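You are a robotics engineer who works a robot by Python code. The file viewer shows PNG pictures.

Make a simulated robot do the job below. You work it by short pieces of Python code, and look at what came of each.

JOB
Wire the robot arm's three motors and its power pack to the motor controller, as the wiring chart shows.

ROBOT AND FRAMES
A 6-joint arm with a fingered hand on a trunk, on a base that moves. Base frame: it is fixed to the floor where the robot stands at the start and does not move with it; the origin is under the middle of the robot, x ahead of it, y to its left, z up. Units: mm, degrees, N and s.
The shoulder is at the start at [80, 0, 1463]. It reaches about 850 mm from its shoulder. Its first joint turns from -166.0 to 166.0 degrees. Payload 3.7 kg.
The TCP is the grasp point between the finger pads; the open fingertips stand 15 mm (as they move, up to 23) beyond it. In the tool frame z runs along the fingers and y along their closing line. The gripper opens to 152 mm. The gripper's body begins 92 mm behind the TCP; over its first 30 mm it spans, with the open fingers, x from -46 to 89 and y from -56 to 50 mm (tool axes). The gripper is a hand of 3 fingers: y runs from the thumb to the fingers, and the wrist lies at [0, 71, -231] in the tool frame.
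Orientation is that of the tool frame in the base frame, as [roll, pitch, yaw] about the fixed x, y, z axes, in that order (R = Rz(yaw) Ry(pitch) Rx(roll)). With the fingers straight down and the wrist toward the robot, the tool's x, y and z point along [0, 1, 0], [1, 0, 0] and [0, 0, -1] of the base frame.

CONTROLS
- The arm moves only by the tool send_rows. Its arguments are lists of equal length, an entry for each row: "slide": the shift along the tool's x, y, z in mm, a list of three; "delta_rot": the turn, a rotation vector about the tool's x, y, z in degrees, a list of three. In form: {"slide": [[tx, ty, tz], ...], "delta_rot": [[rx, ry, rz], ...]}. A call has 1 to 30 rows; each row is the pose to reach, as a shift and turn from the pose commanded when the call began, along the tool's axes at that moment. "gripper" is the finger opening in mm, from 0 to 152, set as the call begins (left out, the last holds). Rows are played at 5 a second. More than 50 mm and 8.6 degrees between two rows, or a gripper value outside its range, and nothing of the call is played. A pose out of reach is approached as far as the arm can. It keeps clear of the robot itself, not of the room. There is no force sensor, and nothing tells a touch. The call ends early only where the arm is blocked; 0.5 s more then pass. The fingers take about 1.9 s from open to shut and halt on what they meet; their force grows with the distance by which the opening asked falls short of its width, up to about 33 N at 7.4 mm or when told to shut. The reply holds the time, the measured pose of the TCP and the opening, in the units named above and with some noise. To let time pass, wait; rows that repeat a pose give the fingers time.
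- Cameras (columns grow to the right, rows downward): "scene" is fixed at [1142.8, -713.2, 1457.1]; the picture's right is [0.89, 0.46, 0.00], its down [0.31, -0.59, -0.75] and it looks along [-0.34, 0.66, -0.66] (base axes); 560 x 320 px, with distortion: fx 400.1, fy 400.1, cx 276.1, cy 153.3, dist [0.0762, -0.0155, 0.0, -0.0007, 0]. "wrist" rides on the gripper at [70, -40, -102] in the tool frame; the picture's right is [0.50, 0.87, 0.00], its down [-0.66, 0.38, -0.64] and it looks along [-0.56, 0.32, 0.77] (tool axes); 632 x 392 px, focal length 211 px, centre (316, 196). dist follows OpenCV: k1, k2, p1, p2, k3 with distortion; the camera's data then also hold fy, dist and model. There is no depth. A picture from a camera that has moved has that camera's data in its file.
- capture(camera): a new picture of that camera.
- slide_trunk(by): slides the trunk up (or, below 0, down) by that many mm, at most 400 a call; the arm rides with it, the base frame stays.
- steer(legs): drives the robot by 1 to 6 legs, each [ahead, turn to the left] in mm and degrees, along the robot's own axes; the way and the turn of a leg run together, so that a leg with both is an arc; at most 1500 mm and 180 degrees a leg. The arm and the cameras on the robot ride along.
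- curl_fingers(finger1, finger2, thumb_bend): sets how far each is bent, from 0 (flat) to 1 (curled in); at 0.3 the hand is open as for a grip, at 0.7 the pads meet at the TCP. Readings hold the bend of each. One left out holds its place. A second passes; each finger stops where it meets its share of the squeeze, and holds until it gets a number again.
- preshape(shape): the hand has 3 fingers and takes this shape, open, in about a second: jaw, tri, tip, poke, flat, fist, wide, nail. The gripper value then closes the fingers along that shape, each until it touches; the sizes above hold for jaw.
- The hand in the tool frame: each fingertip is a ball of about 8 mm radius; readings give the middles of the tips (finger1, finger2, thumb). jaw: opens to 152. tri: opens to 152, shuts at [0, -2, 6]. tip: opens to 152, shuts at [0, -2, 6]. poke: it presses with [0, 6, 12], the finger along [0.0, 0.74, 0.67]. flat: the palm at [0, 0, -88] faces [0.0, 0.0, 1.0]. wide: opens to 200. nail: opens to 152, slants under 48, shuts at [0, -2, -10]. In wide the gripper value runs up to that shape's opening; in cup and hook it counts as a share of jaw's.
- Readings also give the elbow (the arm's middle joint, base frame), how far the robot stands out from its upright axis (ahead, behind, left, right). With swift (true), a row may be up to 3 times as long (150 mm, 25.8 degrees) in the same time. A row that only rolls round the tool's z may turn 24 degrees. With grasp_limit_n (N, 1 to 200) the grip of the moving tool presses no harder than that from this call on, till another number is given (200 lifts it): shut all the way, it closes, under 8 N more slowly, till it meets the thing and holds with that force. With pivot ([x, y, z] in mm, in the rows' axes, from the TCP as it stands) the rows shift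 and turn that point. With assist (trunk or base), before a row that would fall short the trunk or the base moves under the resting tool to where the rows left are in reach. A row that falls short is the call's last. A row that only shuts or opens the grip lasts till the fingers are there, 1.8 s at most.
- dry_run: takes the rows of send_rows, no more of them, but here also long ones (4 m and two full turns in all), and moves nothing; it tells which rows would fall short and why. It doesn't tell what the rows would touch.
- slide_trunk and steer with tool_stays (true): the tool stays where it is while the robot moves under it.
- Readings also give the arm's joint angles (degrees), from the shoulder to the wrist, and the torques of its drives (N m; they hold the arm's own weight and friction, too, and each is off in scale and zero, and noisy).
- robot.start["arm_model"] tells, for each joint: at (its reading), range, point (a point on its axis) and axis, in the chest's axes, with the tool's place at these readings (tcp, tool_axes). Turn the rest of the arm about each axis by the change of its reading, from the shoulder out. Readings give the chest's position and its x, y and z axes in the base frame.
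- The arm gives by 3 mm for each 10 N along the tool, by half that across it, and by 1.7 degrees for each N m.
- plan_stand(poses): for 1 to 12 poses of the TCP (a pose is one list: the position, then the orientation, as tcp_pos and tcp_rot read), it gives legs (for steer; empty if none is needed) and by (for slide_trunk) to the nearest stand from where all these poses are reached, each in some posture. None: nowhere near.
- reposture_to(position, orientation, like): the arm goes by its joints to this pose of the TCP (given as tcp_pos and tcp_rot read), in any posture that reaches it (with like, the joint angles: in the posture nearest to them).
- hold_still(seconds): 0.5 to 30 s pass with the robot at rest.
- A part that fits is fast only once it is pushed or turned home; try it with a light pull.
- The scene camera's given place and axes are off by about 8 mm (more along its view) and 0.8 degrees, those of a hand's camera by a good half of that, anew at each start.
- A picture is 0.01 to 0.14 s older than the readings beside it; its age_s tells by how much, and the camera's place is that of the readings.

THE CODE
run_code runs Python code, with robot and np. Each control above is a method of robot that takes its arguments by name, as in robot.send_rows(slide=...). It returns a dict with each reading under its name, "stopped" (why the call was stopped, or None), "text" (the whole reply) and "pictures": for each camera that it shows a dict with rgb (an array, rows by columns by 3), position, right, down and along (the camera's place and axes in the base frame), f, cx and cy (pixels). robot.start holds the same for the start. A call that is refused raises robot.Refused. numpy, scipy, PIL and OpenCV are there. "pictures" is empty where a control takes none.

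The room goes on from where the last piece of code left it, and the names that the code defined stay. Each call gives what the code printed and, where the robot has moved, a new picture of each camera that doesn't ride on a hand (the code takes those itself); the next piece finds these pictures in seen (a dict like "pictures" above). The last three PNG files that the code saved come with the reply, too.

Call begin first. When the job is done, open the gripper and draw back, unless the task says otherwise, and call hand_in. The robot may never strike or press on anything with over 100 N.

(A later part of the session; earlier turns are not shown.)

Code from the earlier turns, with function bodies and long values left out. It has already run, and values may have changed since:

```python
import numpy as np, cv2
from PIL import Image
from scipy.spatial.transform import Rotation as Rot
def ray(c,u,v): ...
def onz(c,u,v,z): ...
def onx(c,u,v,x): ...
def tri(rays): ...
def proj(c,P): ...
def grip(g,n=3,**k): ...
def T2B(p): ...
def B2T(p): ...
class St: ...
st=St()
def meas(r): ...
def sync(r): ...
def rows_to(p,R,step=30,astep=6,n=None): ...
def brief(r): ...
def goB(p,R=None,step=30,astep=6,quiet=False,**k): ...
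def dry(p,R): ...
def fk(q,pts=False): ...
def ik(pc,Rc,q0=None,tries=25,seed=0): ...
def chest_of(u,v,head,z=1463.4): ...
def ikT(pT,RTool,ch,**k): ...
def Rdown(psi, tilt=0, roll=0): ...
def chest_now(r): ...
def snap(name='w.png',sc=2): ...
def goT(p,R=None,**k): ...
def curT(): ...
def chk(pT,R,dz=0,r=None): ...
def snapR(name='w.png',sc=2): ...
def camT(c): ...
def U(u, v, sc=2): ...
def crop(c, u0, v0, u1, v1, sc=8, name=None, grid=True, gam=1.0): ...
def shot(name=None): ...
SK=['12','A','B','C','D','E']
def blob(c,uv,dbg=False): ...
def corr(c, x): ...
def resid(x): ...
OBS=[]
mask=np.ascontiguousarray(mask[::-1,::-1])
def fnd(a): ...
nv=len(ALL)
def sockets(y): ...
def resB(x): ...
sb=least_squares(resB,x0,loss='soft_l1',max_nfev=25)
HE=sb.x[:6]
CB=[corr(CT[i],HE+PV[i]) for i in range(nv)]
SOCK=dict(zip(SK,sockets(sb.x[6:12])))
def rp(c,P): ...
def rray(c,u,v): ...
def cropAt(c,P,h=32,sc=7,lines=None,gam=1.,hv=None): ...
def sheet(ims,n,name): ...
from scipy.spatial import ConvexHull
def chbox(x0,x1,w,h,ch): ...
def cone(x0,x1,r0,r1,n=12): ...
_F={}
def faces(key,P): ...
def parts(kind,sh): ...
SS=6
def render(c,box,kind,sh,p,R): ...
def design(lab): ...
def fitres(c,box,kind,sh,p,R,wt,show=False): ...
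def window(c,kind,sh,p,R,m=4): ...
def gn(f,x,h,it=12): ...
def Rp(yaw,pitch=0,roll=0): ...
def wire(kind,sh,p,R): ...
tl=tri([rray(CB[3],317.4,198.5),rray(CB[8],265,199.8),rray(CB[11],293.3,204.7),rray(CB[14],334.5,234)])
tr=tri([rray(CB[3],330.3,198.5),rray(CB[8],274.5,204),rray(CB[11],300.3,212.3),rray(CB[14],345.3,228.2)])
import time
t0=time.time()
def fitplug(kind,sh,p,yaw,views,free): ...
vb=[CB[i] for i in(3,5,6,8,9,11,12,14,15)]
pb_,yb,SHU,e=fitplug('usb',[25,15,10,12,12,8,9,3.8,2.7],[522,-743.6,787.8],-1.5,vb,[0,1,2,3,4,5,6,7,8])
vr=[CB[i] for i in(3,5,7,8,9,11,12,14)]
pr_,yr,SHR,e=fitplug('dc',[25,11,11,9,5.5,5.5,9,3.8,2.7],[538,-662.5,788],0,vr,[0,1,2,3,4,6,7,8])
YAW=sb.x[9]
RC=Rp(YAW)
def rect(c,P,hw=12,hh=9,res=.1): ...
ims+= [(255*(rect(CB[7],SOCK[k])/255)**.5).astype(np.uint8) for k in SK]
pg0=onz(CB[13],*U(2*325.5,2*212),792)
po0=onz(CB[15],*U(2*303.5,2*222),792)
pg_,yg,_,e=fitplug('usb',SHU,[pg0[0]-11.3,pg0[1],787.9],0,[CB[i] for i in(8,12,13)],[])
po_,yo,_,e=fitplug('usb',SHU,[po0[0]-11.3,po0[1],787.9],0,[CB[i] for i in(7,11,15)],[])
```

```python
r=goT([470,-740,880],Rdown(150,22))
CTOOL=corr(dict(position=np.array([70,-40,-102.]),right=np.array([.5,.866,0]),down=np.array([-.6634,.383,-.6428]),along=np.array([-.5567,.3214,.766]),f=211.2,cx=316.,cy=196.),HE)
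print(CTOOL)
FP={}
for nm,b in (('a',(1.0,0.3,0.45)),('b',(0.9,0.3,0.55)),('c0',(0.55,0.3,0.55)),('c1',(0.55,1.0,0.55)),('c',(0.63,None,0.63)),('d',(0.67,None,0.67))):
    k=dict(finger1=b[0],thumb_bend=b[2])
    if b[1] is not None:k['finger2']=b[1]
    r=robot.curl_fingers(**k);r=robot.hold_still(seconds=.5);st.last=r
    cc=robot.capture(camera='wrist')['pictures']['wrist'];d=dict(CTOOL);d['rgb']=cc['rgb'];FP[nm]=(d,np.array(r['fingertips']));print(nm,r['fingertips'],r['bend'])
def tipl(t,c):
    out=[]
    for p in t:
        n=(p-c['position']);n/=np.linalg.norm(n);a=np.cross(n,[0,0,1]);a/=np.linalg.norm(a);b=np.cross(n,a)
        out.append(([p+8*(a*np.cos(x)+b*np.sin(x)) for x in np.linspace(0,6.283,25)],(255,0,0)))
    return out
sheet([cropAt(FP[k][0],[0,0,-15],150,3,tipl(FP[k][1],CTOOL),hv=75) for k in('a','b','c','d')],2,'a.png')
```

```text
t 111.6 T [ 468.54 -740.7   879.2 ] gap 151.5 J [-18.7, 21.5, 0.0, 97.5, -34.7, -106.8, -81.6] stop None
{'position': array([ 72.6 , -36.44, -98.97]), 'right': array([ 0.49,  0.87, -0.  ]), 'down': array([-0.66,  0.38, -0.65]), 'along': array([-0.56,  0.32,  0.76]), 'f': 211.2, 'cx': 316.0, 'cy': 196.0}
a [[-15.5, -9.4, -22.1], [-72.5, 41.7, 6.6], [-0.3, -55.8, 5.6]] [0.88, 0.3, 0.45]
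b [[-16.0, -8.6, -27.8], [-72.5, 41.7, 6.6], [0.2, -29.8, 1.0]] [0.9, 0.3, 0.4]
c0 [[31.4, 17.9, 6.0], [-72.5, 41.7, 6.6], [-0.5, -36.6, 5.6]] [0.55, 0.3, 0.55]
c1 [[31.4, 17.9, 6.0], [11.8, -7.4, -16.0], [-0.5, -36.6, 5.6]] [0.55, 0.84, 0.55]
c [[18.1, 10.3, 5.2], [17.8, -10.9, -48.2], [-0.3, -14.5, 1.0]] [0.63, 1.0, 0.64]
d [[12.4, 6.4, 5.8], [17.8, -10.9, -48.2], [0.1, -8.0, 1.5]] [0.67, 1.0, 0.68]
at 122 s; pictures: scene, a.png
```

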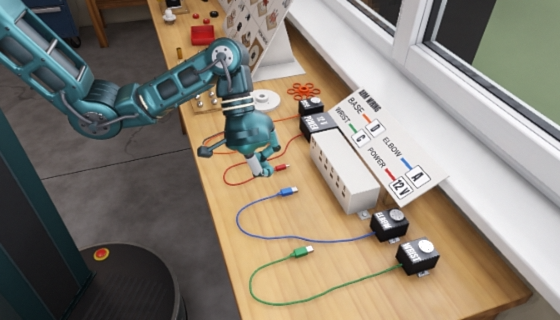

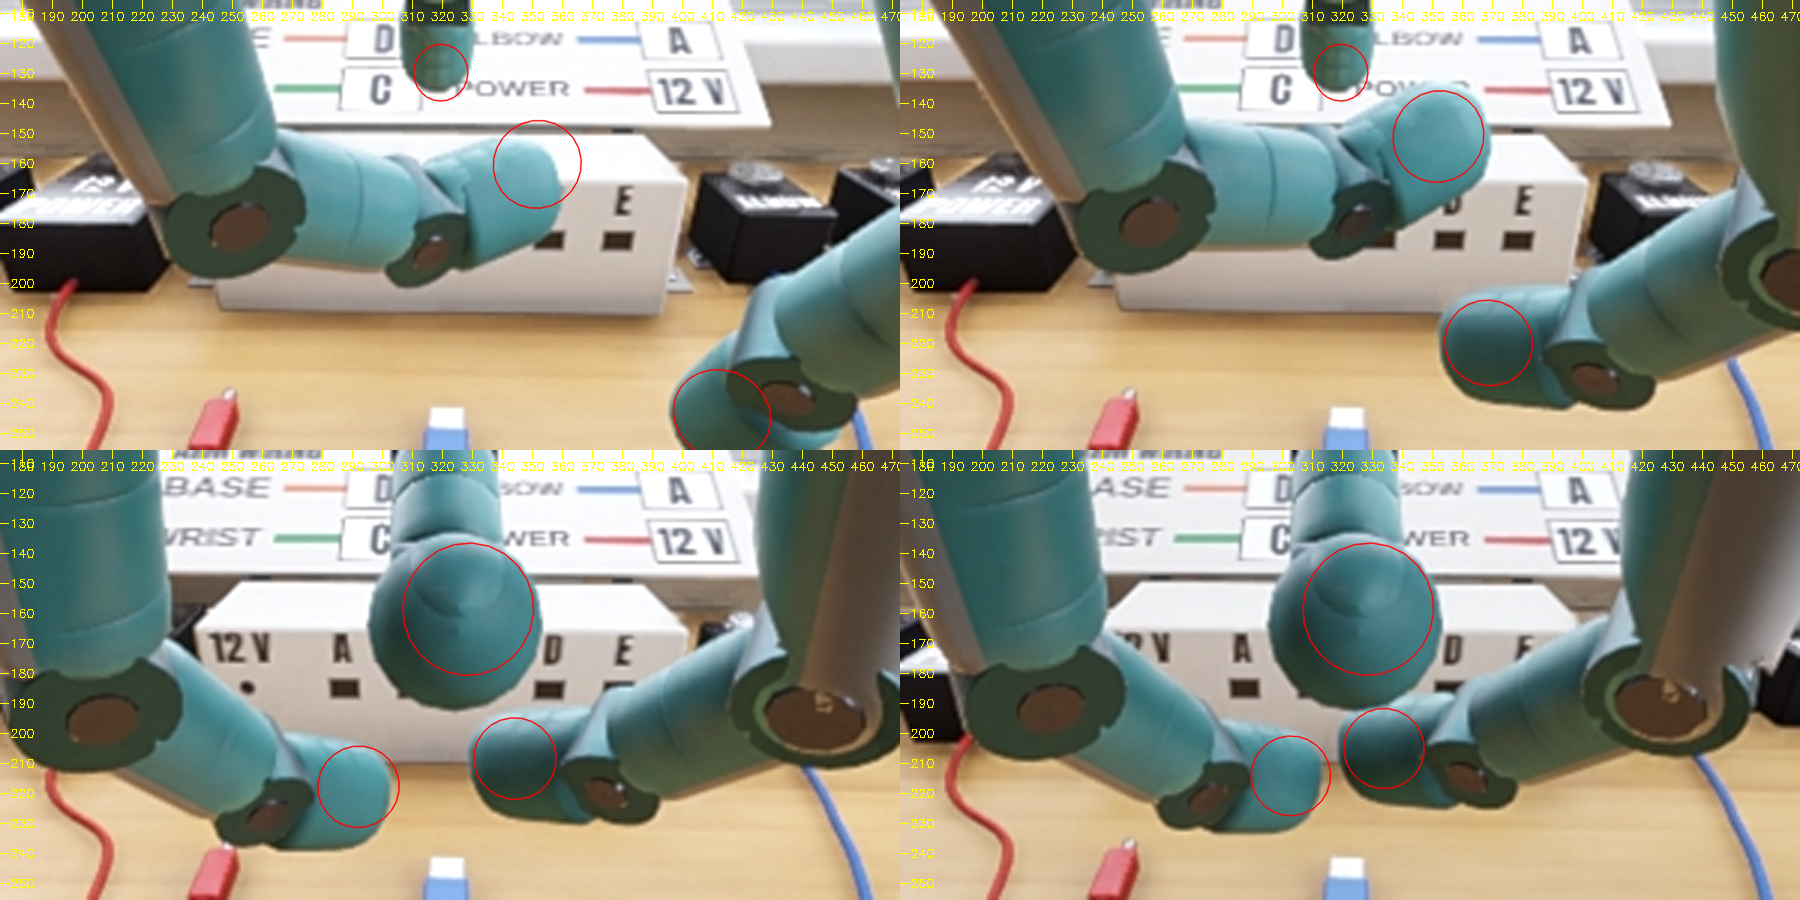

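```python
def onplane(c,u,v,n,off):
    o,d=rray(c,u,v);return o+d*(off-o@n)/(d@n)
e1=np.array([.866,.5,0]);n1=np.array([.5,-.866,0]);et=np.array([0,-1.,0]);nt=np.array([1.,0,0])
for off in (8,11):
  for nm,pp in (('f1 .63',[(207,195),(261,227)]),('f1 .67',[(222.5,190.7),(276,221)]),('f1 .9',[(255.5,180),(324,179.5)]),('f1 .3',[(129.5,201),(154,265)])):
    print(off,nm,[np.round([onplane(CTOOL,*q,n1,off)@e1,onplane(CTOOL,*q,n1,off)[2]],1) for q in pp])
  for nm,pp in (('t .63x',[(444,194),(375,220)]),('t .3',[(521,200),(494,263)])):
    print(off,nm,[np.round([onplane(CTOOL,*q,nt,off)@et,onplane(CTOOL,*q,nt,off)[2]],1) for q in pp])
def curl(f1=None,f2=None,t=None,w=.5):
    k={a:float(b) for a,b in (('finger1',f1),('finger2',f2),('thumb_bend',t)) if b is not None}
    r=robot.curl_fingers(**k)
    if w: r=robot.hold_still(seconds=w)
    st.last=r;print(k,r['fingertips'],r['bend']);return r
curl(.6,None,.6);curl(None,.9);curl(.62,None,.62);curl(None,.82);curl(.6,None,.6);curl(None,.75);curl(.62,None,.62);curl(None,.3);curl(.6,None,.6);curl(None,.85);curl(.62,None,.62);curl(.66,None,.66)
```

```text
8 f1 .63 [array([ 53.1, -43. ]), array([ 39.9, -11.1])]
8 f1 .67 [array([ 48. , -42.3]), array([ 32.2, -10.4])]
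8 f1 .9 [array([ 35.8, -41.4]), array([  4.6, -25.6])]
8 f1 .3 [array([ 71.6, -51.4]), array([ 82.7, -18.3])]
8 t .63x [array([ 52.1, -42.1]), array([ 33.5, -11.7])]
8 t .3 [array([ 70.2, -49.9]), array([ 81.9, -16.9])]
11 f1 .63 [array([ 52.7, -45.8]), array([ 40.2, -15.5])]
11 f1 .67 [array([ 47.8, -45.1]), array([ 32.8, -14.8])]
11 f1 .9 [array([ 36.3, -44.3]), array([  6.6, -29.2])]
11 f1 .3 [array([ 70.3, -53.8]), array([ 80.8, -22.3])]
11 t .63x [array([ 51.3, -44.8]), array([ 33.6, -15.8])]
11 t .3 [array([ 68.6, -52.2]), array([ 79.7, -20.7])]
{'finger1': 0.6, 'thumb_bend': 0.6} [[23.8, 13.7, 6.1], [17.8, -10.9, -48.2], [-0.2, -19.7, 0.8]] [0.6, 1.0, 0.61]
{'finger2': 0.9} [[23.8, 13.7, 6.1], [16.0, -8.3, -28.5], [-0.2, -19.7, 0.8]] [0.6, 0.9, 0.61]
{'finger1': 0.62, 'thumb_bend': 0.62} [[20.3, 12.0, 6.2], [16.0, -8.3, -28.5], [0.4, -16.7, 1.2]] [0.62, 0.9, 0.63]
{'finger2': 0.82} [[20.3, 12.0, 6.2], [10.3, -6.0, -13.0], [0.2, -23.6, 6.2]] [0.62, 0.82, 0.63]
{'finger1': 0.6, 'thumb_bend': 0.6} [[24.2, 14.2, 6.1], [10.3, -6.0, -13.0], [0.0, -27.0, 6.5]] [0.6, 0.82, 0.6]
{'finger2': 0.75} [[24.2, 14.2, 6.1], [-0.4, 0.3, 0.4], [0.0, -27.0, 6.5]] [0.6, 0.75, 0.6]
{'finger1': 0.62, 'thumb_bend': 0.62} [[20.7, 12.0, 5.9], [-0.4, 0.3, 0.4], [0.2, -23.0, 5.5]] [0.62, 0.75, 0.63]
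{'finger2': 0.3} [[20.7, 12.0, 5.9], [-73.7, 41.7, 6.4], [0.5, -22.8, 7.1]] [0.62, 0.3, 0.62]
{'finger1': 0.6, 'thumb_bend': 0.6} [[24.2, 14.5, 5.5], [-73.7, 41.7, 6.4], [-0.4, -26.6, 6.9]] [0.6, 0.3, 0.61]
{'finger2': 0.85} [[24.2, 14.5, 5.5], [11.5, -6.4, -14.2], [-0.3, -26.0, 6.6]] [0.6, 0.83, 0.6]
{'finger1': 0.62, 'thumb_bend': 0.62} [[21.2, 11.6, 4.9], [11.3, -7.8, -17.7], [-0.3, -23.1, 6.4]] [0.62, 0.85, 0.62]
{'finger1': 0.66, 'thumb_bend': 0.66} [[14.2, 7.5, 5.4], [11.3, -7.8, -17.7], [-0.1, -16.0, 6.0]] [0.66, 0.85, 0.66]
at 140 s; pictures: scene
```

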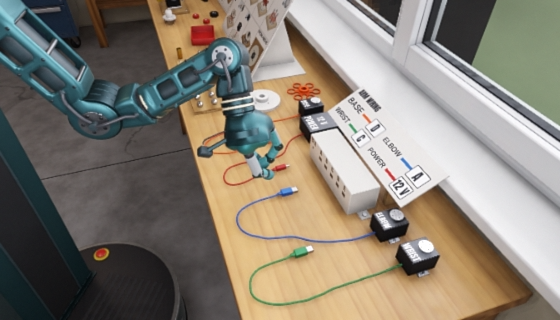

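```python
TP=sb.x[12+6*nv:].reshape(-1,3)
chp=TP[(TP[:,2]>858)&(TP[:,0]>660)&(TP[:,0]<800)&(TP[:,1]<-600)&(TP[:,1]>-900)]
for _ in range(4):
    m_=chp.mean(0);n_=np.linalg.svd(chp-m_)[2][2];d_=(chp-m_)@n_;chp=chp[np.abs(d_)<max(1,2*d_.std())]
print(len(chp),m_,n_,d_.std(),chp.min(0),chp.max(0))
if n_[2]<0:n_=-n_
up_=np.array([0,0,1.])-n_*n_[2];up_/=np.linalg.norm(up_);lf_=np.cross(n_,up_)
def samp(c,Q,img=None):
    q=(Q-c['position'])@np.array([c['right'],c['down'],c['along']]).T
    u=(211.2*q[...,0]/q[...,2]+316).astype(np.float32);v=(211.2*q[...,1]/q[...,2]+196).astype(np.float32)
    return cv2.remap(c['rgb'] if img is None else img,u,v,cv2.INTER_CUBIC)
def grid(P,a,b,ra,rb,res):
    aa,bb=np.meshgrid(np.arange(ra[0],ra[1],-res),np.arange(rb[0],rb[1],-res));return P+aa[...,None]*a+bb[...,None]*b
QF=grid(SOCK['C'],RC[:,1],RC[:,2],(119,-82),(27,-12),.5)
QC=grid(m_,lf_,up_,(150,-150),(75,-65),1.)
def templ(Q,views):
    A=[]
    for i in views:
        a=samp(CB[i],Q)[...,0].astype(float);mk=samp(CB[i],Q,cv2.erode(mask,np.ones((3,3),np.uint8)))>250
        if mk.mean()<.2:continue
        a[~mk]=np.nan;A.append(a/np.nanpercentile(a,70))
    return np.nanmedian(A,0)
import warnings;warnings.simplefilter('ignore')
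TF=templ(QF,[1,2,3,5,6,7,9,15,16]);TC=templ(QC,[0,1,2,3,4,5,6,7,9,10,16])
Image.fromarray(np.clip(np.nan_to_num(TF)*200,0,255).astype(np.uint8)).resize((1206,234)).save('a.png')
Image.fromarray(np.clip(np.nan_to_num(TC)*200,0,255).astype(np.uint8)).resize((900,420)).save('b.png')
print(QC[0,0],QC[-1,-1])
print('power',onz(CB[15],*U(2*281,2*174),782.5),onz(CB[15],*U(2*345,2*174),782.5),onx(CB[15],*U(2*281,2*143),615))
```

```text
48 [ 728.68 -734.35  882.77] [ 0.53 -0.01 -0.85] 0.43422509488180744 [ 690.29 -891.18  861.17] [ 774.53 -601.95  911.02]
[ 795.17 -585.66  922.73] [ 671.52 -882.22  848.67]
power [ 632.76 -527.74  782.5 ] [ 631.63 -600.01  782.5 ] [ 615.   -534.71  828.48]
at 140 s; pictures: a.png, b.png
```

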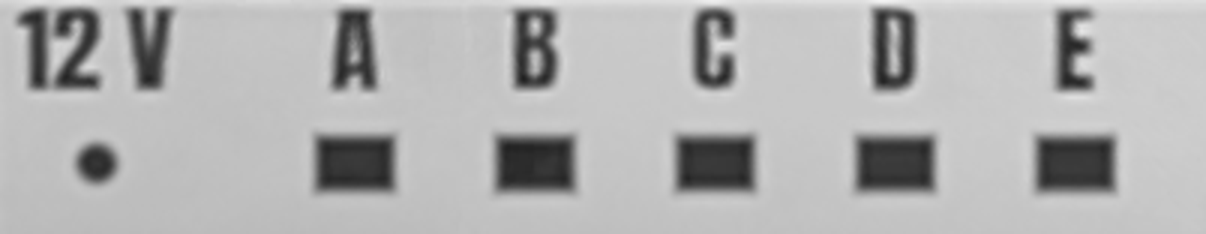

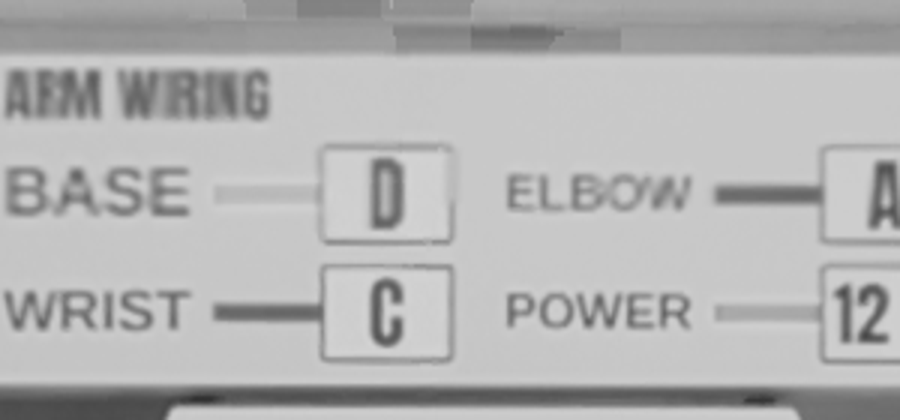

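```python
FT=np.array([[-20.5,35,-41,3,-33],[-18,36,-41.4,4.6,-25.6],[-13.5,38,-41.5,10,-20],[14,48,-42.3,32,-10.4],[21,53,-43,40,-11],[55,64,-47,65,-13],[84,71.6,-51.4,82.7,-18.3],[113,80,-58,100,-32]])
EF=[np.array([.866,.5,0]),np.array([-.866,.5,0]),np.array([0,-1.,0])];EZ=np.array([0,0,1.])
def handballs(tips):
    B=[]
    for e,t in zip(EF,np.array(tips)):
        r=t@e;k=[np.interp(r,FT[:,0],FT[:,i]) for i in range(1,5)]
        K=e*k[0]+EZ*k[1];D=e*k[2]+EZ*k[3];O=e*38+EZ*-100
        for a,b,r0,r1 in((t,D,8,9.5),(D,K,9.5,11),(K,O,11,13)):
            for s_ in np.linspace(0,1,9): B.append(np.r_[a+(b-a)*s_,r0+(r1-r0)*s_])
    return np.array(B)
BOX={'ctl':([609,-846,780],[675,-638,851.5]),'pow':([612,-612,780],[710,-522,835]),'base':([610,-505,780],[690,-440,845]),'elbow':([610,-930,780],[690,-865,845]),'wrist':([610,-1010,780],[690,-945,845]),'chart':([680,-900,780],[800,-575,870]),'table':([317,-1111,700],[900,500,782.5])}
def clear(pT,R,tips):
    B=np.vstack([handballs(tips),[80,-46,-110,28],[0,0,-120,52]]);P=B[:,:3]@R.T+pT;out={}
    for k,(lo,hi) in BOX.items():
        Pk=P
        if k=='ctl': Pk=(P-SOCK['C'])@RC+[609,SOCK['C'][1],SOCK['C'][2]]
        out[k]=(np.linalg.norm(np.maximum(0,np.maximum(np.array(lo)-Pk,Pk-np.array(hi))),axis=1)-B[:,3]).min()
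    return out
def mv(pT,R=None,margin=4,skip=(),**k):
    p0,R0=curT();R=R0 if R is None else R;pT=np.array(pT,float);rv=Rot.from_matrix(R0.T@R).as_rotvec();worst={}
    for a in np.linspace(0,1,25)[1:]:
        for n,d in clear(p0+(pT-p0)*a,R0@Rot.from_rotvec(rv*a).as_matrix(),st.last['fingertips']).items(): worst[n]=min(worst.get(n,1e9),d)
    bad={n:round(d,1) for n,d in worst.items() if d<margin and n not in skip}
    if bad: raise RuntimeError(f'too near {bad}')
    if not chk(pT,R): raise RuntimeError('no IK')
    return goT(pT,R,**k)
def occl(c,tips,grow=2.5):
    mk=np.zeros((392,632),np.uint8)
    for b in handballs(tips):
        q=b[:3]-CTOOL['position'];z=q@CTOOL['along']
        if z<15: continue
        n=q/np.linalg.norm(q);a=np.cross(n,[0.3,0.1,1]);a/=np.linalg.norm(a);bb=np.cross(n,a)
        pts=np.array([proj(CTOOL,b[:3]+(b[3]+grow)*(a*np.cos(x)+bb*np.sin(x))) for x in np.linspace(0,6.28,12)])
        cv2.fillConvexPoly(mk,np.round(np.clip(pts,-3000,3000)).astype(np.int32),1)
    mk[-14:]=1
    return mk
QC2=QC[22:-14:1,:];TC2=TC[22:-14:1,:]
def refine(c,tips,extra=None,verbose=True):
    c0=corr(camT(c),HE);im=c['rgb'].astype(np.float32)
    mk=occl(c,tips)
    if extra is not None: mk=mk|extra
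    sm=cv2.GaussianBlur(im,(0,0),.8);Rr,Gg,Bb=sm[...,0],sm[...,1],sm[...,2]
    colr=((Gg-Rr>14)|(Bb-Rr>25)|(Rr-Gg>60)).astype(np.uint8)
    mkF=mk|cv2.dilate(colr,np.ones((5,5),np.uint8));x=np.zeros(6)
    for sg in(1.6,.7):
        red=cv2.GaussianBlur(im[...,0],(0,0),sg);sets=[]
        cx=corr(c0,x)
        for Q,T,m,res,sig in((QF,TF,mkF,.5,14),(QC2,TC2,mk,1.,30)):
            ok=(samp(cx,Q,(1-m).astype(np.float32))>.99)&np.isfinite(T);ok[:2]=False
            d=np.linalg.norm(Q.mean((0,1))-cx['position'])/211.2
            Tb=cv2.GaussianBlur(np.nan_to_num(T,nan=1.),(0,0),max(.3,np.sqrt(max((sg**2+.3)*d*d-.3,0.01))/res))
            if ok.sum()<400: continue
            yy,xx=np.mgrid[-1:1:T.shape[0]*1j,-1:1:T.shape[1]*1j]
            A=np.c_[Tb[ok],np.ones(ok.sum()),xx[ok],yy[ok],(xx*xx)[ok],(xx*Tb)[ok]]
            sets.append((Q,ok,A,np.linalg.pinv(A),sig*max(1,2*d/res)))
        def f(x):
            cx=corr(c0,x);out=[]
            for Q,ok,A,Ai,sig in sets:
                y=samp(cx,Q,red)[ok];e=y-A@(Ai@y);out.append(e/np.sqrt(1+np.abs(e)/15)/sig)
            return np.concatenate(out+[x/[.7,.7,.7,.12,.12,.12]])
        x,e=gn(f,x,np.array([.2,.2,.2,.06,.06,.06]),8)
    if verbose: print('   refine',x,[int(s_[1].sum()) for s_ in sets],round(e,3))
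    out=corr(c0,x);out['tips']=np.array(tips)
    Mt=np.array([CTOOL['right'],CTOOL['down'],CTOOL['along']]);Mw=np.array([out['right'],out['down'],out['along']])
    out['R']=Mw.T@Mt;out['p']=out['position']-out['R']@CTOOL['position'];out['cmd']=curT()
    return out
def look(name=None,extra=None,wait=.5,verbose=True):
    if wait: st.last=robot.hold_still(seconds=wait)
    c=robot.capture(camera='wrist')['pictures']['wrist']
    o=refine(c,st.last['fingertips'],extra,verbose);o['tau']=np.array(st.last['joint torques'])
    p,R=curT()
    if verbose: print('   seen TCP',o['p'],'-cmd',o['p']-p,'rot',Rot.from_matrix(o['R']@R.T).as_rotvec(degrees=True),'tau',o['tau'])
    if name: Image.fromarray(c['rgb'][::-1,::-1]).resize((1264,784),Image.LANCZOS).save(name)
    return o
def Rh(yaw,tilt=22,roll=0): return Rp(yaw,0,roll)@Rdown(150,tilt)
def pinch(r): return np.array([.433*r,-.25*r,6.])
curl(.62,None,.62)
Rg=Rh(yb);G=pb_+Rp(yb)@[-17,0,0];G[2]=782.5+8
print(G)
r=mv(G+[0,0,25]-Rg@pinch(16.5),Rg)
o=look('w.png')
cropAt(o,pb_+[-8,0,0],70,7,wire('usb',SHU,pb_,Rp(yb)),hv=50).shape
sheet([cropAt(o,pb_+[-8,0,12],70,7,wire('usb',SHU,pb_,Rp(yb)),hv=55)],1,'a.png')
```

```text
{'finger1': 0.62, 'thumb_bend': 0.62} [[21.1, 12.2, 6.1], [11.3, -7.8, -17.7], [0.3, -23.4, 7.8]] [0.62, 0.85, 0.63]
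[ 505.48 -742.39  790.5 ]
t 142.1 T [ 510.43 -742.65  822.6 ] gap 25.4 J [-20.1, 26.7, 0.0, 76.1, -33.8, -95.7, -69.1] stop None
   refine [ 1.08  1.73  0.47 -0.09  0.02  0.05] [19520, 16656] 0.052
   seen TCP [ 511.13 -744.    822.6 ] -cmd [ 0.26 -1.34 -1.55] rot [-0.24  0.03  0.3 ] tau [ 0.38 11.21  0.45  4.5  -0.41  0.19 -0.08]
at 143 s; pictures: scene, w.png, a.png
```

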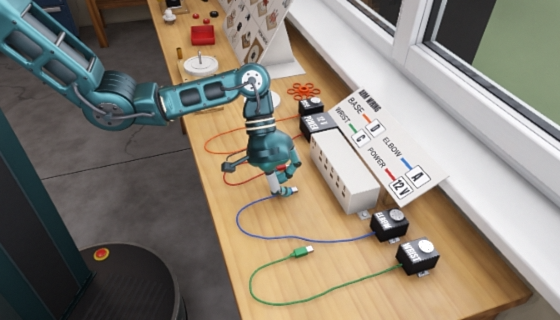

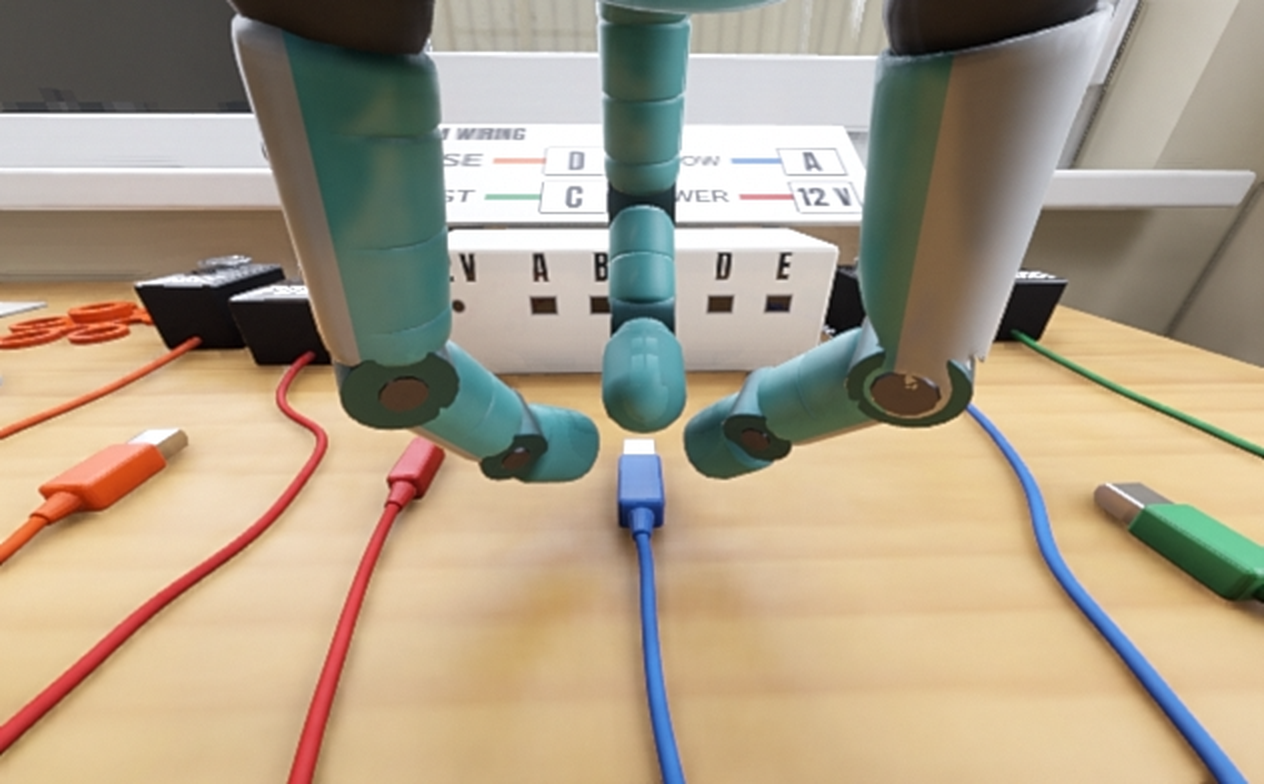

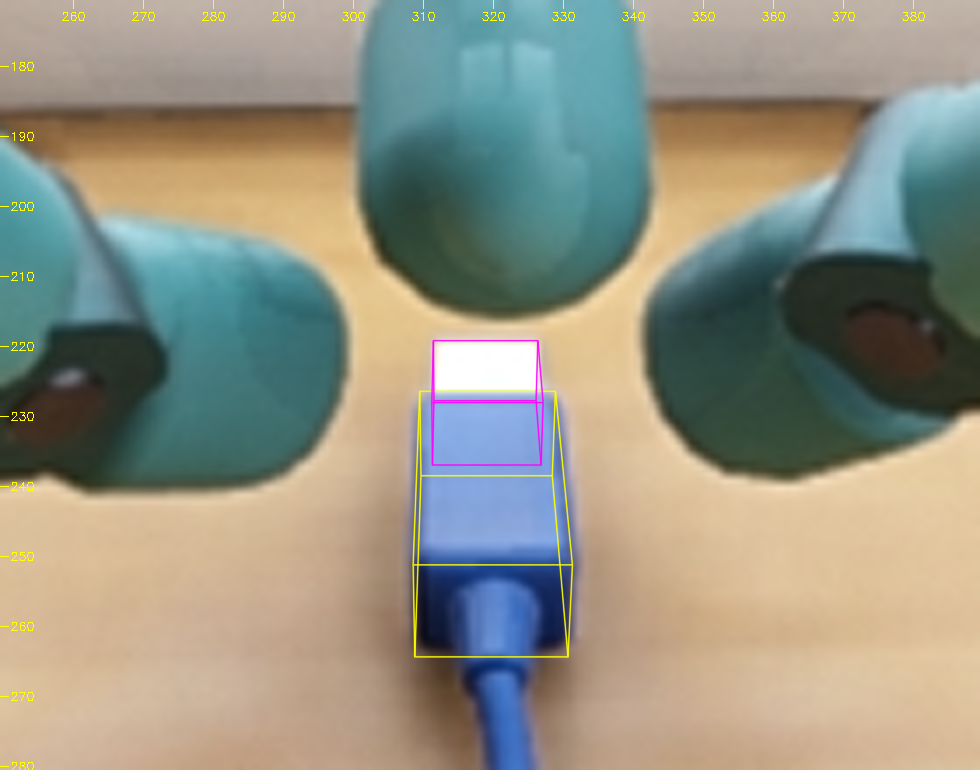

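```python
curl(None,.34)
Rg=Rh(yb,30)
print('at insertion',clear(SOCK['A']+[-17,0,2.5]-Rh(YAW,30)@pinch(16.5),Rh(YAW,30),[[14.3,8.2,6],st.last['fingertips'][1],[0,-16.5,6]]))
OFF=o['p']-curT()[0]
r=mv(G+[0,0,12]-Rg@pinch(16.5)-OFF,Rg)
o=look();OFF=o['p']-curT()[0]
curl(.635,None,.64)
def tipsT(o): return o['tips']@o['R'].T+o['p']
for dz in (5,3,1.5):
    r=mv(G+[0,0,dz]-Rg@pinch(16.5)-OFF,Rg,skip=('table',),quiet=True);o=look();print(tipsT(o)[[0,2]].ravel())
o=look('w.png')
sheet([cropAt(o,pb_+[-8,0,6],70,7,wire('usb',SHU,pb_,Rp(yb)),hv=45)],1,'a.png')
```

```text
{'finger2': 0.34} [[21.1, 12.2, 6.1], [-65.7, 37.8, 7.3], [0.3, -23.4, 7.8]] [0.62, 0.35, 0.63]
at insertion {'ctl': np.float64(6.209872411315018), 'pow': np.float64(57.347655351991165), 'base': np.float64(150.32876812414725), 'elbow': np.float64(124.0424496176542), 'wrist': np.float64(199.2493825050845), 'chart': np.float64(4.614235712044774), 'table': np.float64(34.29468928485733)}
t 145.1 T [ 508.43 -743.16  811.  ] gap 25.9 J [-19.2, 20.7, 0.0, 81.7, -31.7, -88.7, -64.6] stop None
   refine [ 0.37  0.95  0.59 -0.04 -0.01 -0.02] [24710, 19351] 0.055
   seen TCP [ 509.82 -742.82  811.57] -cmd [ 0.47 -1.57 -1.8 ] rot [ 0.16 -0.01 -0.19] tau [ 0.42 10.41  0.56  4.6  -0.43  0.36 -0.03]
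{'finger1': 0.635, 'thumb_bend': 0.64} [[18.8, 11.2, 6.2], [-65.8, 37.8, 5.8], [0.5, -18.7, 7.0]] [0.63, 0.34, 0.65]
   refine [-0.59  0.49  0.43 -0.07 -0.09 -0.04] [23370, 18921] 0.061
   seen TCP [ 509.37 -742.51  804.66] -cmd [ 0.23 -1.48 -1.96] rot [ 0.19  0.05 -0.18] tau [ 0.33 10.71  0.36  4.61 -0.4   0.33 -0.01]
[ 504.23 -723.08  794.02  503.55 -758.13  793.66]
   refine [ 1.25 -0.36  0.36 -0.02  0.03 -0.08] [23223, 18891] 0.058
   seen TCP [ 509.44 -742.62  803.51] -cmd [ 0.3  -1.59 -1.11] rot [ 0.19  0.05 -0.14] tau [ 0.32 10.42  0.55  4.77 -0.4   0.34 -0.05]
[ 504.29 -723.18  792.87  503.64 -758.24  792.51]
   refine [-0.29 -1.04  1.03 -0.04 -0.05  0.01] [23023, 18855] 0.059
   seen TCP [ 509.37 -742.45  801.58] -cmd [ 0.23 -1.42 -1.55] rot [ 0.21  0.12 -0.17] tau [ 0.13 10.24  0.38  4.4  -0.37  0.33 -0.03]
[ 504.22 -723.01  790.95  501.64 -760.07  791.73]
   refine [ 0.55 -0.12  0.76 -0.01  0.05  0.02] [23052, 18825] 0.056
   seen TCP [ 509.18 -742.8   802.12] -cmd [ 0.03 -1.77 -1.  ] rot [ 0.11  0.03 -0.19] tau [ 0.04  9.83  0.43  4.28 -0.22  0.23 -0.1 ]
at 151 s; pictures: scene, w.png, a.png
```

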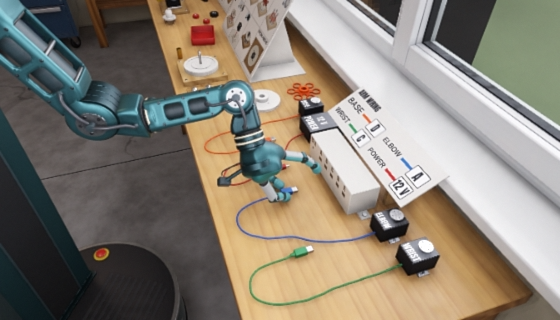

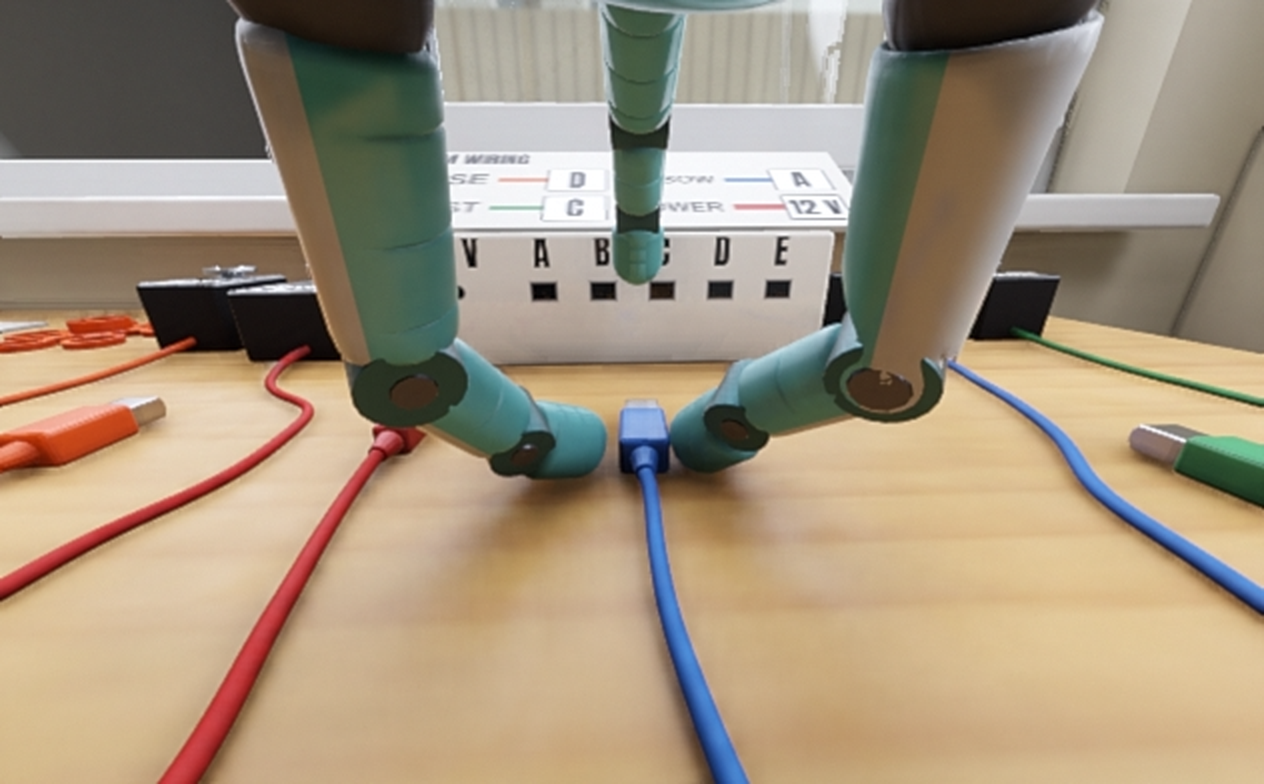

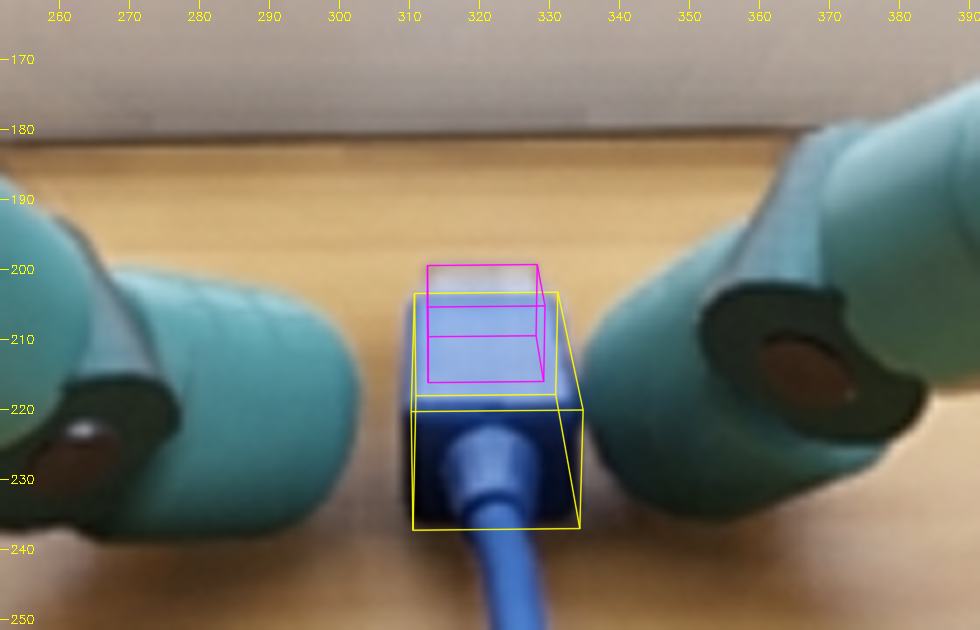

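```python
o0=o
curl(.655,None,.655);o1=look();print(tipsT(o1)[[0,2]].ravel())
r=curl(.69,None,.69);o2=look();print(tipsT(o2)[[0,2]].ravel());print(r['text'])
sheet([cropAt(q,pb_+[-8,0,6],70,6,wire('usb',SHU,pb_,Rp(yb)),hv=40) for q in(o1,o2)],2,'a.png')
```

```text
{'finger1': 0.655, 'thumb_bend': 0.655} [[15.9, 8.8, 5.8], [-65.8, 37.8, 5.8], [-0.5, -18.3, 6.4]] [0.65, 0.34, 0.65]
   refine [-0.03  0.97  0.39 -0.04 -0.    0.02] [21861, 18259] 0.062
   seen TCP [ 509.46 -742.55  801.42] -cmd [ 0.31 -1.53 -1.7 ] rot [ 0.21  0.05 -0.17] tau [ 0.26 10.57  0.36  4.34 -0.41  0.33 -0.01]
[ 505.06 -726.69  791.78  504.74 -756.98  791.48]
{'finger1': 0.69, 'thumb_bend': 0.69} [[15.8, 8.6, 12.2], [-65.8, 37.8, 5.8], [0.5, -9.9, 4.8]] [0.62, 0.34, 0.68]
   refine [ 0.56  0.75  1.1   0.02 -0.    0.03] [20442, 18060] 0.063
   seen TCP [ 509.74 -743.68  806.18] -cmd [ 0.59 -2.65  3.06] rot [ 0.12 -0.18 -0.17] tau [-1.35  7.28  0.19  2.16  0.53  0.16 -0.23]
[ 508.57 -728.21  790.96  507.06 -751.86  799.31]
time_s: 155.0
tcp_pos: [890.2, -141.6, 805.3]
tcp_rot: [163.8, 25.7, -170.2]
finger_gap: 10.7
shape: fingers
bend: [0.62, 0.34, 0.68]
fingertips: [[15.8, 8.6, 12.2], [-65.8, 37.8, 5.8], [0.5, -9.9, 4.8]]
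joint angles: [-19.2, 20.6, 0.0, 80.3, -31.8, -87.4, -63.9]
joint torques: [-1.0, 7.45, 0.49, 2.36, 0.56, 0.15, -0.27]
elbow: [563.6, -296.7, 1007.9]
trunk travel left (down, up): [-673.0, 167.0]
robot x, y, heading: [361.0, -397.2, 13.6]
stands out: [650.0, 268.0, 304.0, 304.0]
chest position: [357.5, -400.1, 1313.2]
chest axes: [[0.9717, 0.2362, 0.0012], [-0.2362, 0.9717, 0.0008], [-0.001, -0.001, 1.0]]
at 156 s; pictures: scene, a.png
```

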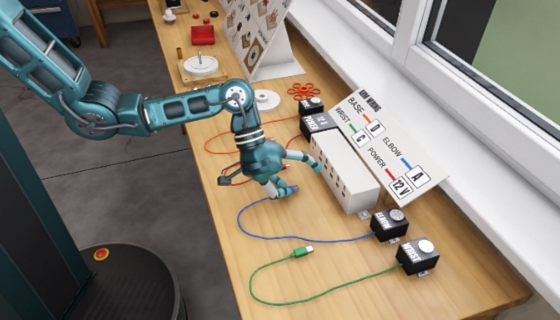

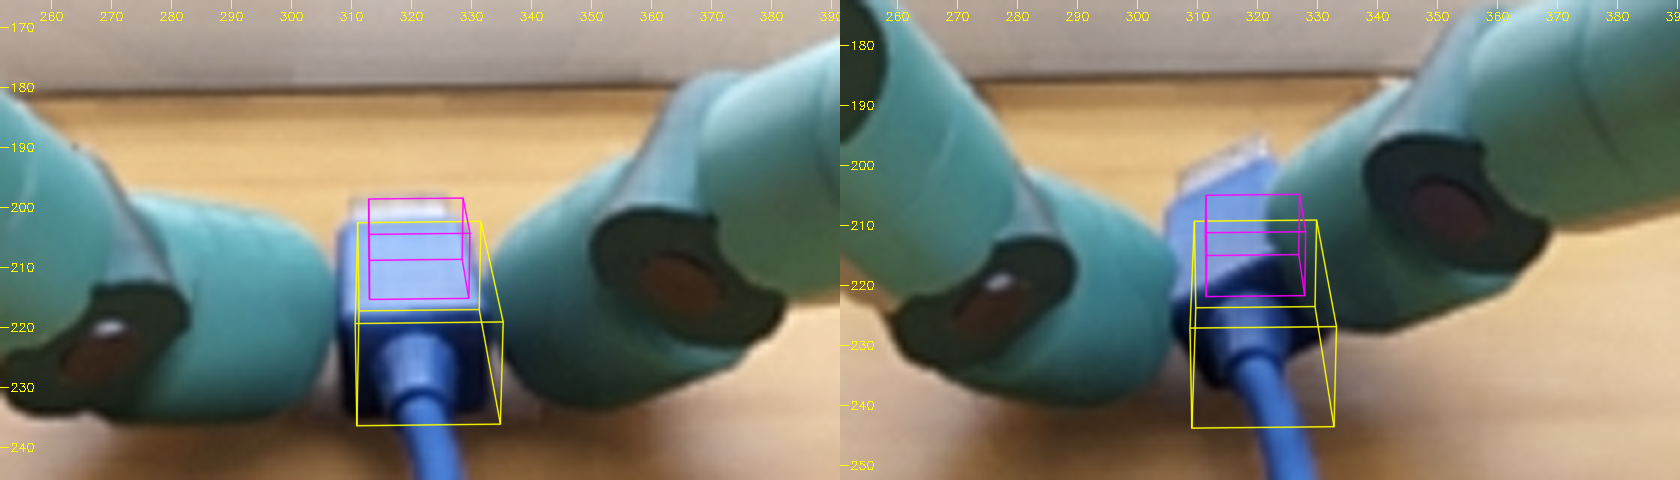

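```python
curl(.66,None,.66);o1=look();print(tipsT(o1)[[0,2]].ravel())
curl(.635,None,.635);o2=look();print(tipsT(o2)[[0,2]].ravel())
sheet([cropAt(q,pb_+[-8,0,6],70,6,wire('usb',SHU,pb_,Rp(yb)),hv=40) for q in(o1,o2)],2,'a.png')
```

```text
{'finger1': 0.66, 'thumb_bend': 0.66} [[15.6, 9.5, 3.9], [-65.8, 37.8, 5.8], [1.0, -13.5, 5.5]] [0.66, 0.34, 0.66]
   refine [ 0.01  0.18 -0.45  0.   -0.01  0.05] [20976, 18131] 0.059
   seen TCP [ 509.87 -742.23  801.71] -cmd [ 0.72 -1.2  -1.42] rot [ 0.17  0.08 -0.2 ] tau [ 0.15 10.79  0.53  4.68 -0.4   0.33 -0.02]
[ 505.08 -725.9   794.    506.19 -753.45  793.79]
{'finger1': 0.635, 'thumb_bend': 0.635} [[19.1, 10.9, 5.9], [-65.8, 37.8, 5.8], [0.0, -24.2, 4.7]] [0.63, 0.34, 0.61]
   refine [-0.02  1.1   1.3  -0.14 -0.04  0.02] [23189, 18894] 0.06
   seen TCP [ 509.23 -742.73  803.11] -cmd [ 0.09 -1.7  -0.01] rot [ 0.05  0.02 -0.19] tau [-0.22  9.45  0.07  3.82 -0.09  0.37 -0.07]
[ 503.59 -723.41  792.47  503.19 -759.31  792.5 ]
at 160 s; pictures: scene, a.png
```

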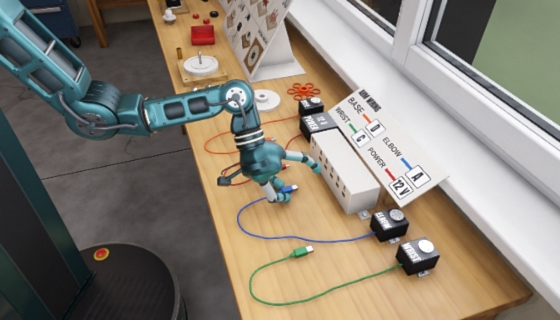

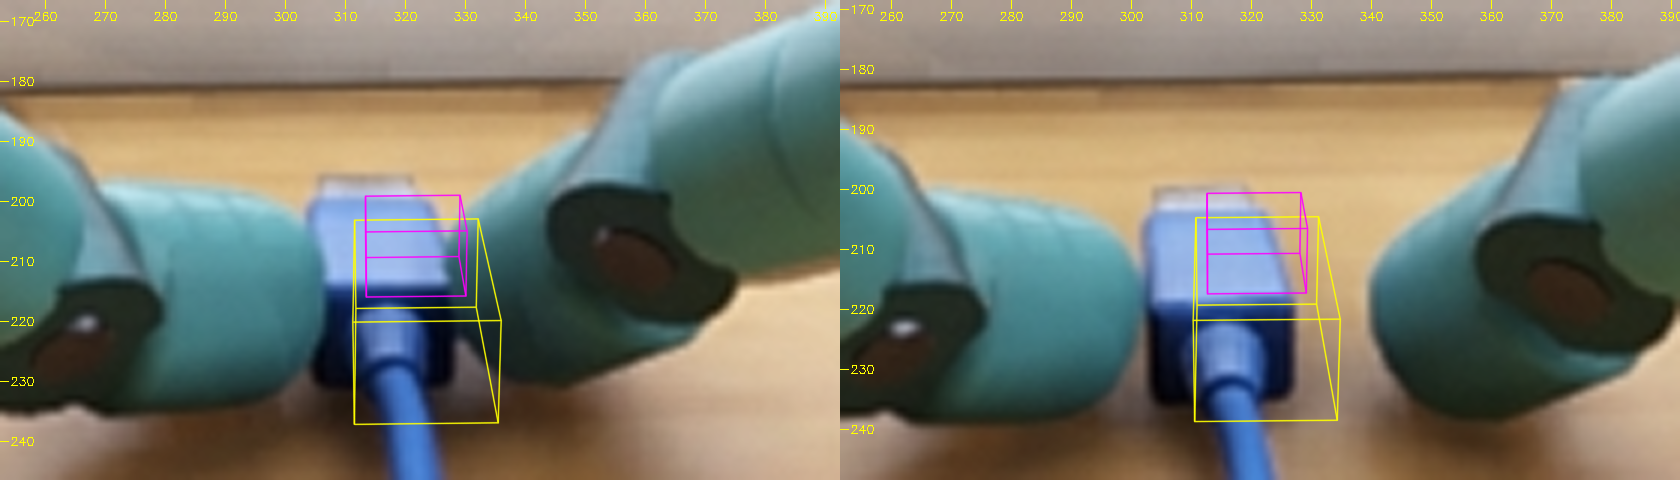

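```python
def fit1(c,kind,sh,p,ang,free,sig=None,grow=2.,it=8):
    # x = u,v,z,yaw,pitch,roll ; free: indices ; sig: prior sd
    x0=np.r_[p,ang].astype(float);x=x0.copy();oc=occl(c,c['tips'],grow)[::-1,::-1]
    for rnd in range(2):
        b,w_=window(c,kind,sh,x[:3],Rp(*x[3:]),5 if rnd==0 else 4);w_=w_*(1-oc[b[1]:b[3],b[0]:b[2]].ravel())
        def f(y):
            z=x.copy();z[free]=y;e=fitres(c,b,kind,sh,z[:3],Rp(*z[3:]),w_);e=e/np.sqrt(1+np.abs(e)/20)
            return e if sig is None else np.r_[e,25*(y-x0[free])/np.array(sig)]
        y,e=gn(f,x[free],np.array([.25,.25,.25,.7,.7,1.])[free],it);x[free]=y
    return x,e
curl(.61,None,.61,w=0)
p,R=curT();r=mv(p+[0,3,3],skip=('table',));o=look()
x,e=fit1(o,'usb',SHU,pb_+[0,4.5,0],[yb,0,0],[0,1,3]);print(x,e)
sheet([cropAt(o,pb_+[-8,0,6],70,6,wire('usb',SHU,x[:3],Rp(*x[3:])),hv=40)],1,'a.png')
```

```text
{'finger1': 0.61, 'thumb_bend': 0.61} [[21.9, 13.1, 6.6], [-65.8, 37.8, 5.8], [-0.7, -30.5, 7.5]] [0.61, 0.34, 0.6]
t 161.7 T [ 508.29 -740.68  805.8 ] gap 34.7 J [-19.9, 20.3, 0.0, 80.9, -32.5, -87.8, -63.7] stop None
   refine [ 0.83 -0.65 -0.8  -0.02 -0.    0.03] [24501, 19667] 0.057
   seen TCP [ 509.77 -740.71  806.84] -cmd [ 0.62 -2.68  0.72] rot [-0.38 -0.08  0.08] tau [-0.54  8.17  0.41  3.25  0.33  0.12 -0.18]
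[ 525.56 -737.87  787.88    0.1     0.      0.  ] 7.078412377472784
at 162 s; pictures: scene, a.png
```

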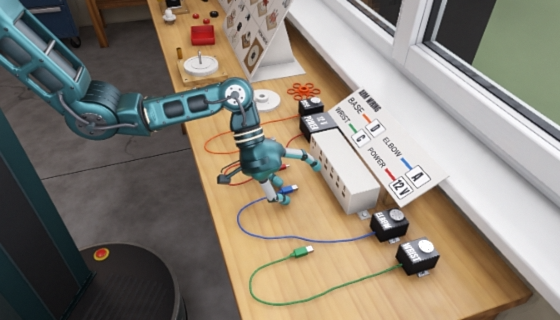

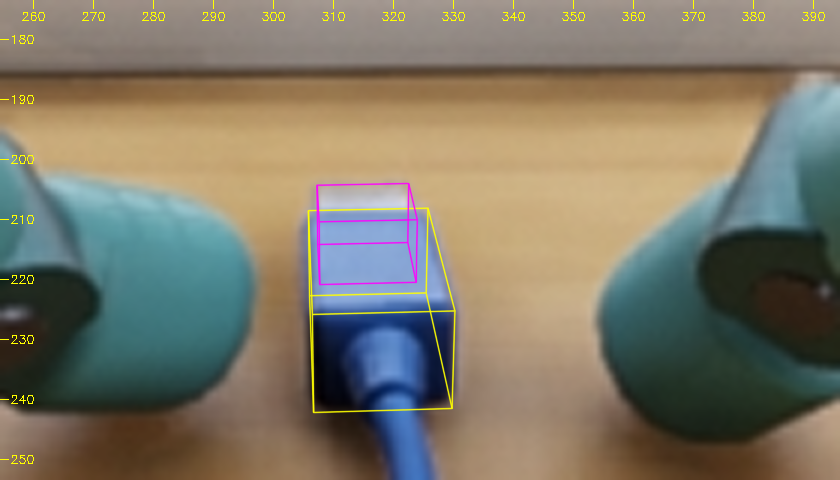

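```python
p,R=curT();r=mv(p+[0,0,6],skip=('table',));curl(.635,None,.635);o=look();OFF=o['p']-curT()[0]
x,e=fit1(o,'usb',SHU,x[:3],[-1,0,0],[0,1,3]);print(x,e);pb_=x[:3].copy();yb=x[3]
Rg=Rh(yb,30);G=pb_+Rp(yb)@[-17,0,0];G[2]=782.5+8
r=mv(G+[0,0,7]-Rg@pinch(17)-OFF,Rg,skip=('table',),quiet=True);o=look();OFF=o['p']-curT()[0]
r=mv(G+[0,0,2]-Rg@pinch(17)-OFF,Rg,skip=('table',),quiet=True);o0=look();print(tipsT(o0)[[0,2]].ravel())
curl(.652,None,.652);o1=look();print(tipsT(o1)[[0,2]].ravel())
p,R=curT();r=mv(p+[0,0,-1],skip=('table',),quiet=True)
curl(.665,None,.66);o2=look();print(tipsT(o2)[[0,2]].ravel())
sheet([cropAt(q,pb_+[-8,0,6],50,6,wire('usb',SHU,pb_,Rp(yb)),hv=40) for q in(o0,o1,o2)],3,'a.png')
```

```text
t 162.9 T [ 508.41 -738.91  809.8 ] gap 34.5 J [-19.6, 20.2, 0.0, 82.0, -31.9, -88.6, -64.5] stop None
{'finger1': 0.635, 'thumb_bend': 0.635} [[19.0, 11.1, 7.6], [-65.8, 37.8, 5.8], [-0.2, -22.5, 5.6]] [0.63, 0.34, 0.63]
   refine [ 0.59 -0.16 -0.03 -0.03  0.04 -0.02] [24716, 19566] 0.058
   seen TCP [ 509.22 -740.47  810.48] -cmd [ 0.08 -2.44 -1.65] rot [ 0.06 -0.07  0.13] tau [ 0.29 10.34  0.29  4.54 -0.41  0.36 -0.02]
[ 525.39 -737.88  787.88    0.39    0.      0.  ] 7.628323719705067
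   refine [-0.12 -0.27 -0.17 -0.06  0.02  0.05] [24183, 20437] 0.062
   seen TCP [ 513.11 -738.19  807.51] -cmd [ 0.44 -2.66 -1.08] rot [ 0.03 -0.06 -0.19] tau [-0.05 10.8   0.33  4.69 -0.42  0.38 -0.04]
   refine [ 0.49  0.66  0.77 -0.09 -0.02  0.04] [23439, 20286] 0.061
   seen TCP [ 512.46 -736.97  802.29] -cmd [ 0.15 -1.67 -0.74] rot [-0.01 -0.12 -0.14] tau [ 0.16  9.95  0.41  4.48 -0.39  0.28 -0.06]
[ 506.76 -717.88  790.24  506.23 -755.46  791.23]
{'finger1': 0.652, 'thumb_bend': 0.652} [[16.7, 9.6, 6.5], [-65.8, 37.8, 5.8], [-0.3, -18.3, 6.7]] [0.65, 0.34, 0.65]
   refine [ 0.41  0.64  0.76 -0.09  0.01  0.07] [22168, 19551] 0.061
   seen TCP [ 512.43 -736.99  802.15] -cmd [ 0.12 -1.69 -0.88] rot [ 0.04 -0.11 -0.13] tau [ 0.06 10.36  0.32  4.53 -0.42  0.35  0.02]
[ 507.26 -720.34  791.69  508.18 -753.    791.88]
{'finger1': 0.665, 'thumb_bend': 0.66} [[12.5, 7.3, 3.6], [-65.8, 37.8, 5.8], [0.3, -17.1, 4.5]] [0.68, 0.34, 0.64]
   refine [-0.14  0.38  1.95 -0.03  0.01  0.03] [20597, 18541] 0.059
   seen TCP [ 512.44 -737.08  800.36] -cmd [ 0.13 -1.78 -1.67] rot [ 0.03 -0.04 -0.19] tau [ 0.34 10.65  0.49  4.82 -0.4   0.34 -0.01]
[ 507.99 -724.52  793.66  507.11 -751.76  792.04]
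at 172 s; pictures: scene, a.png
```

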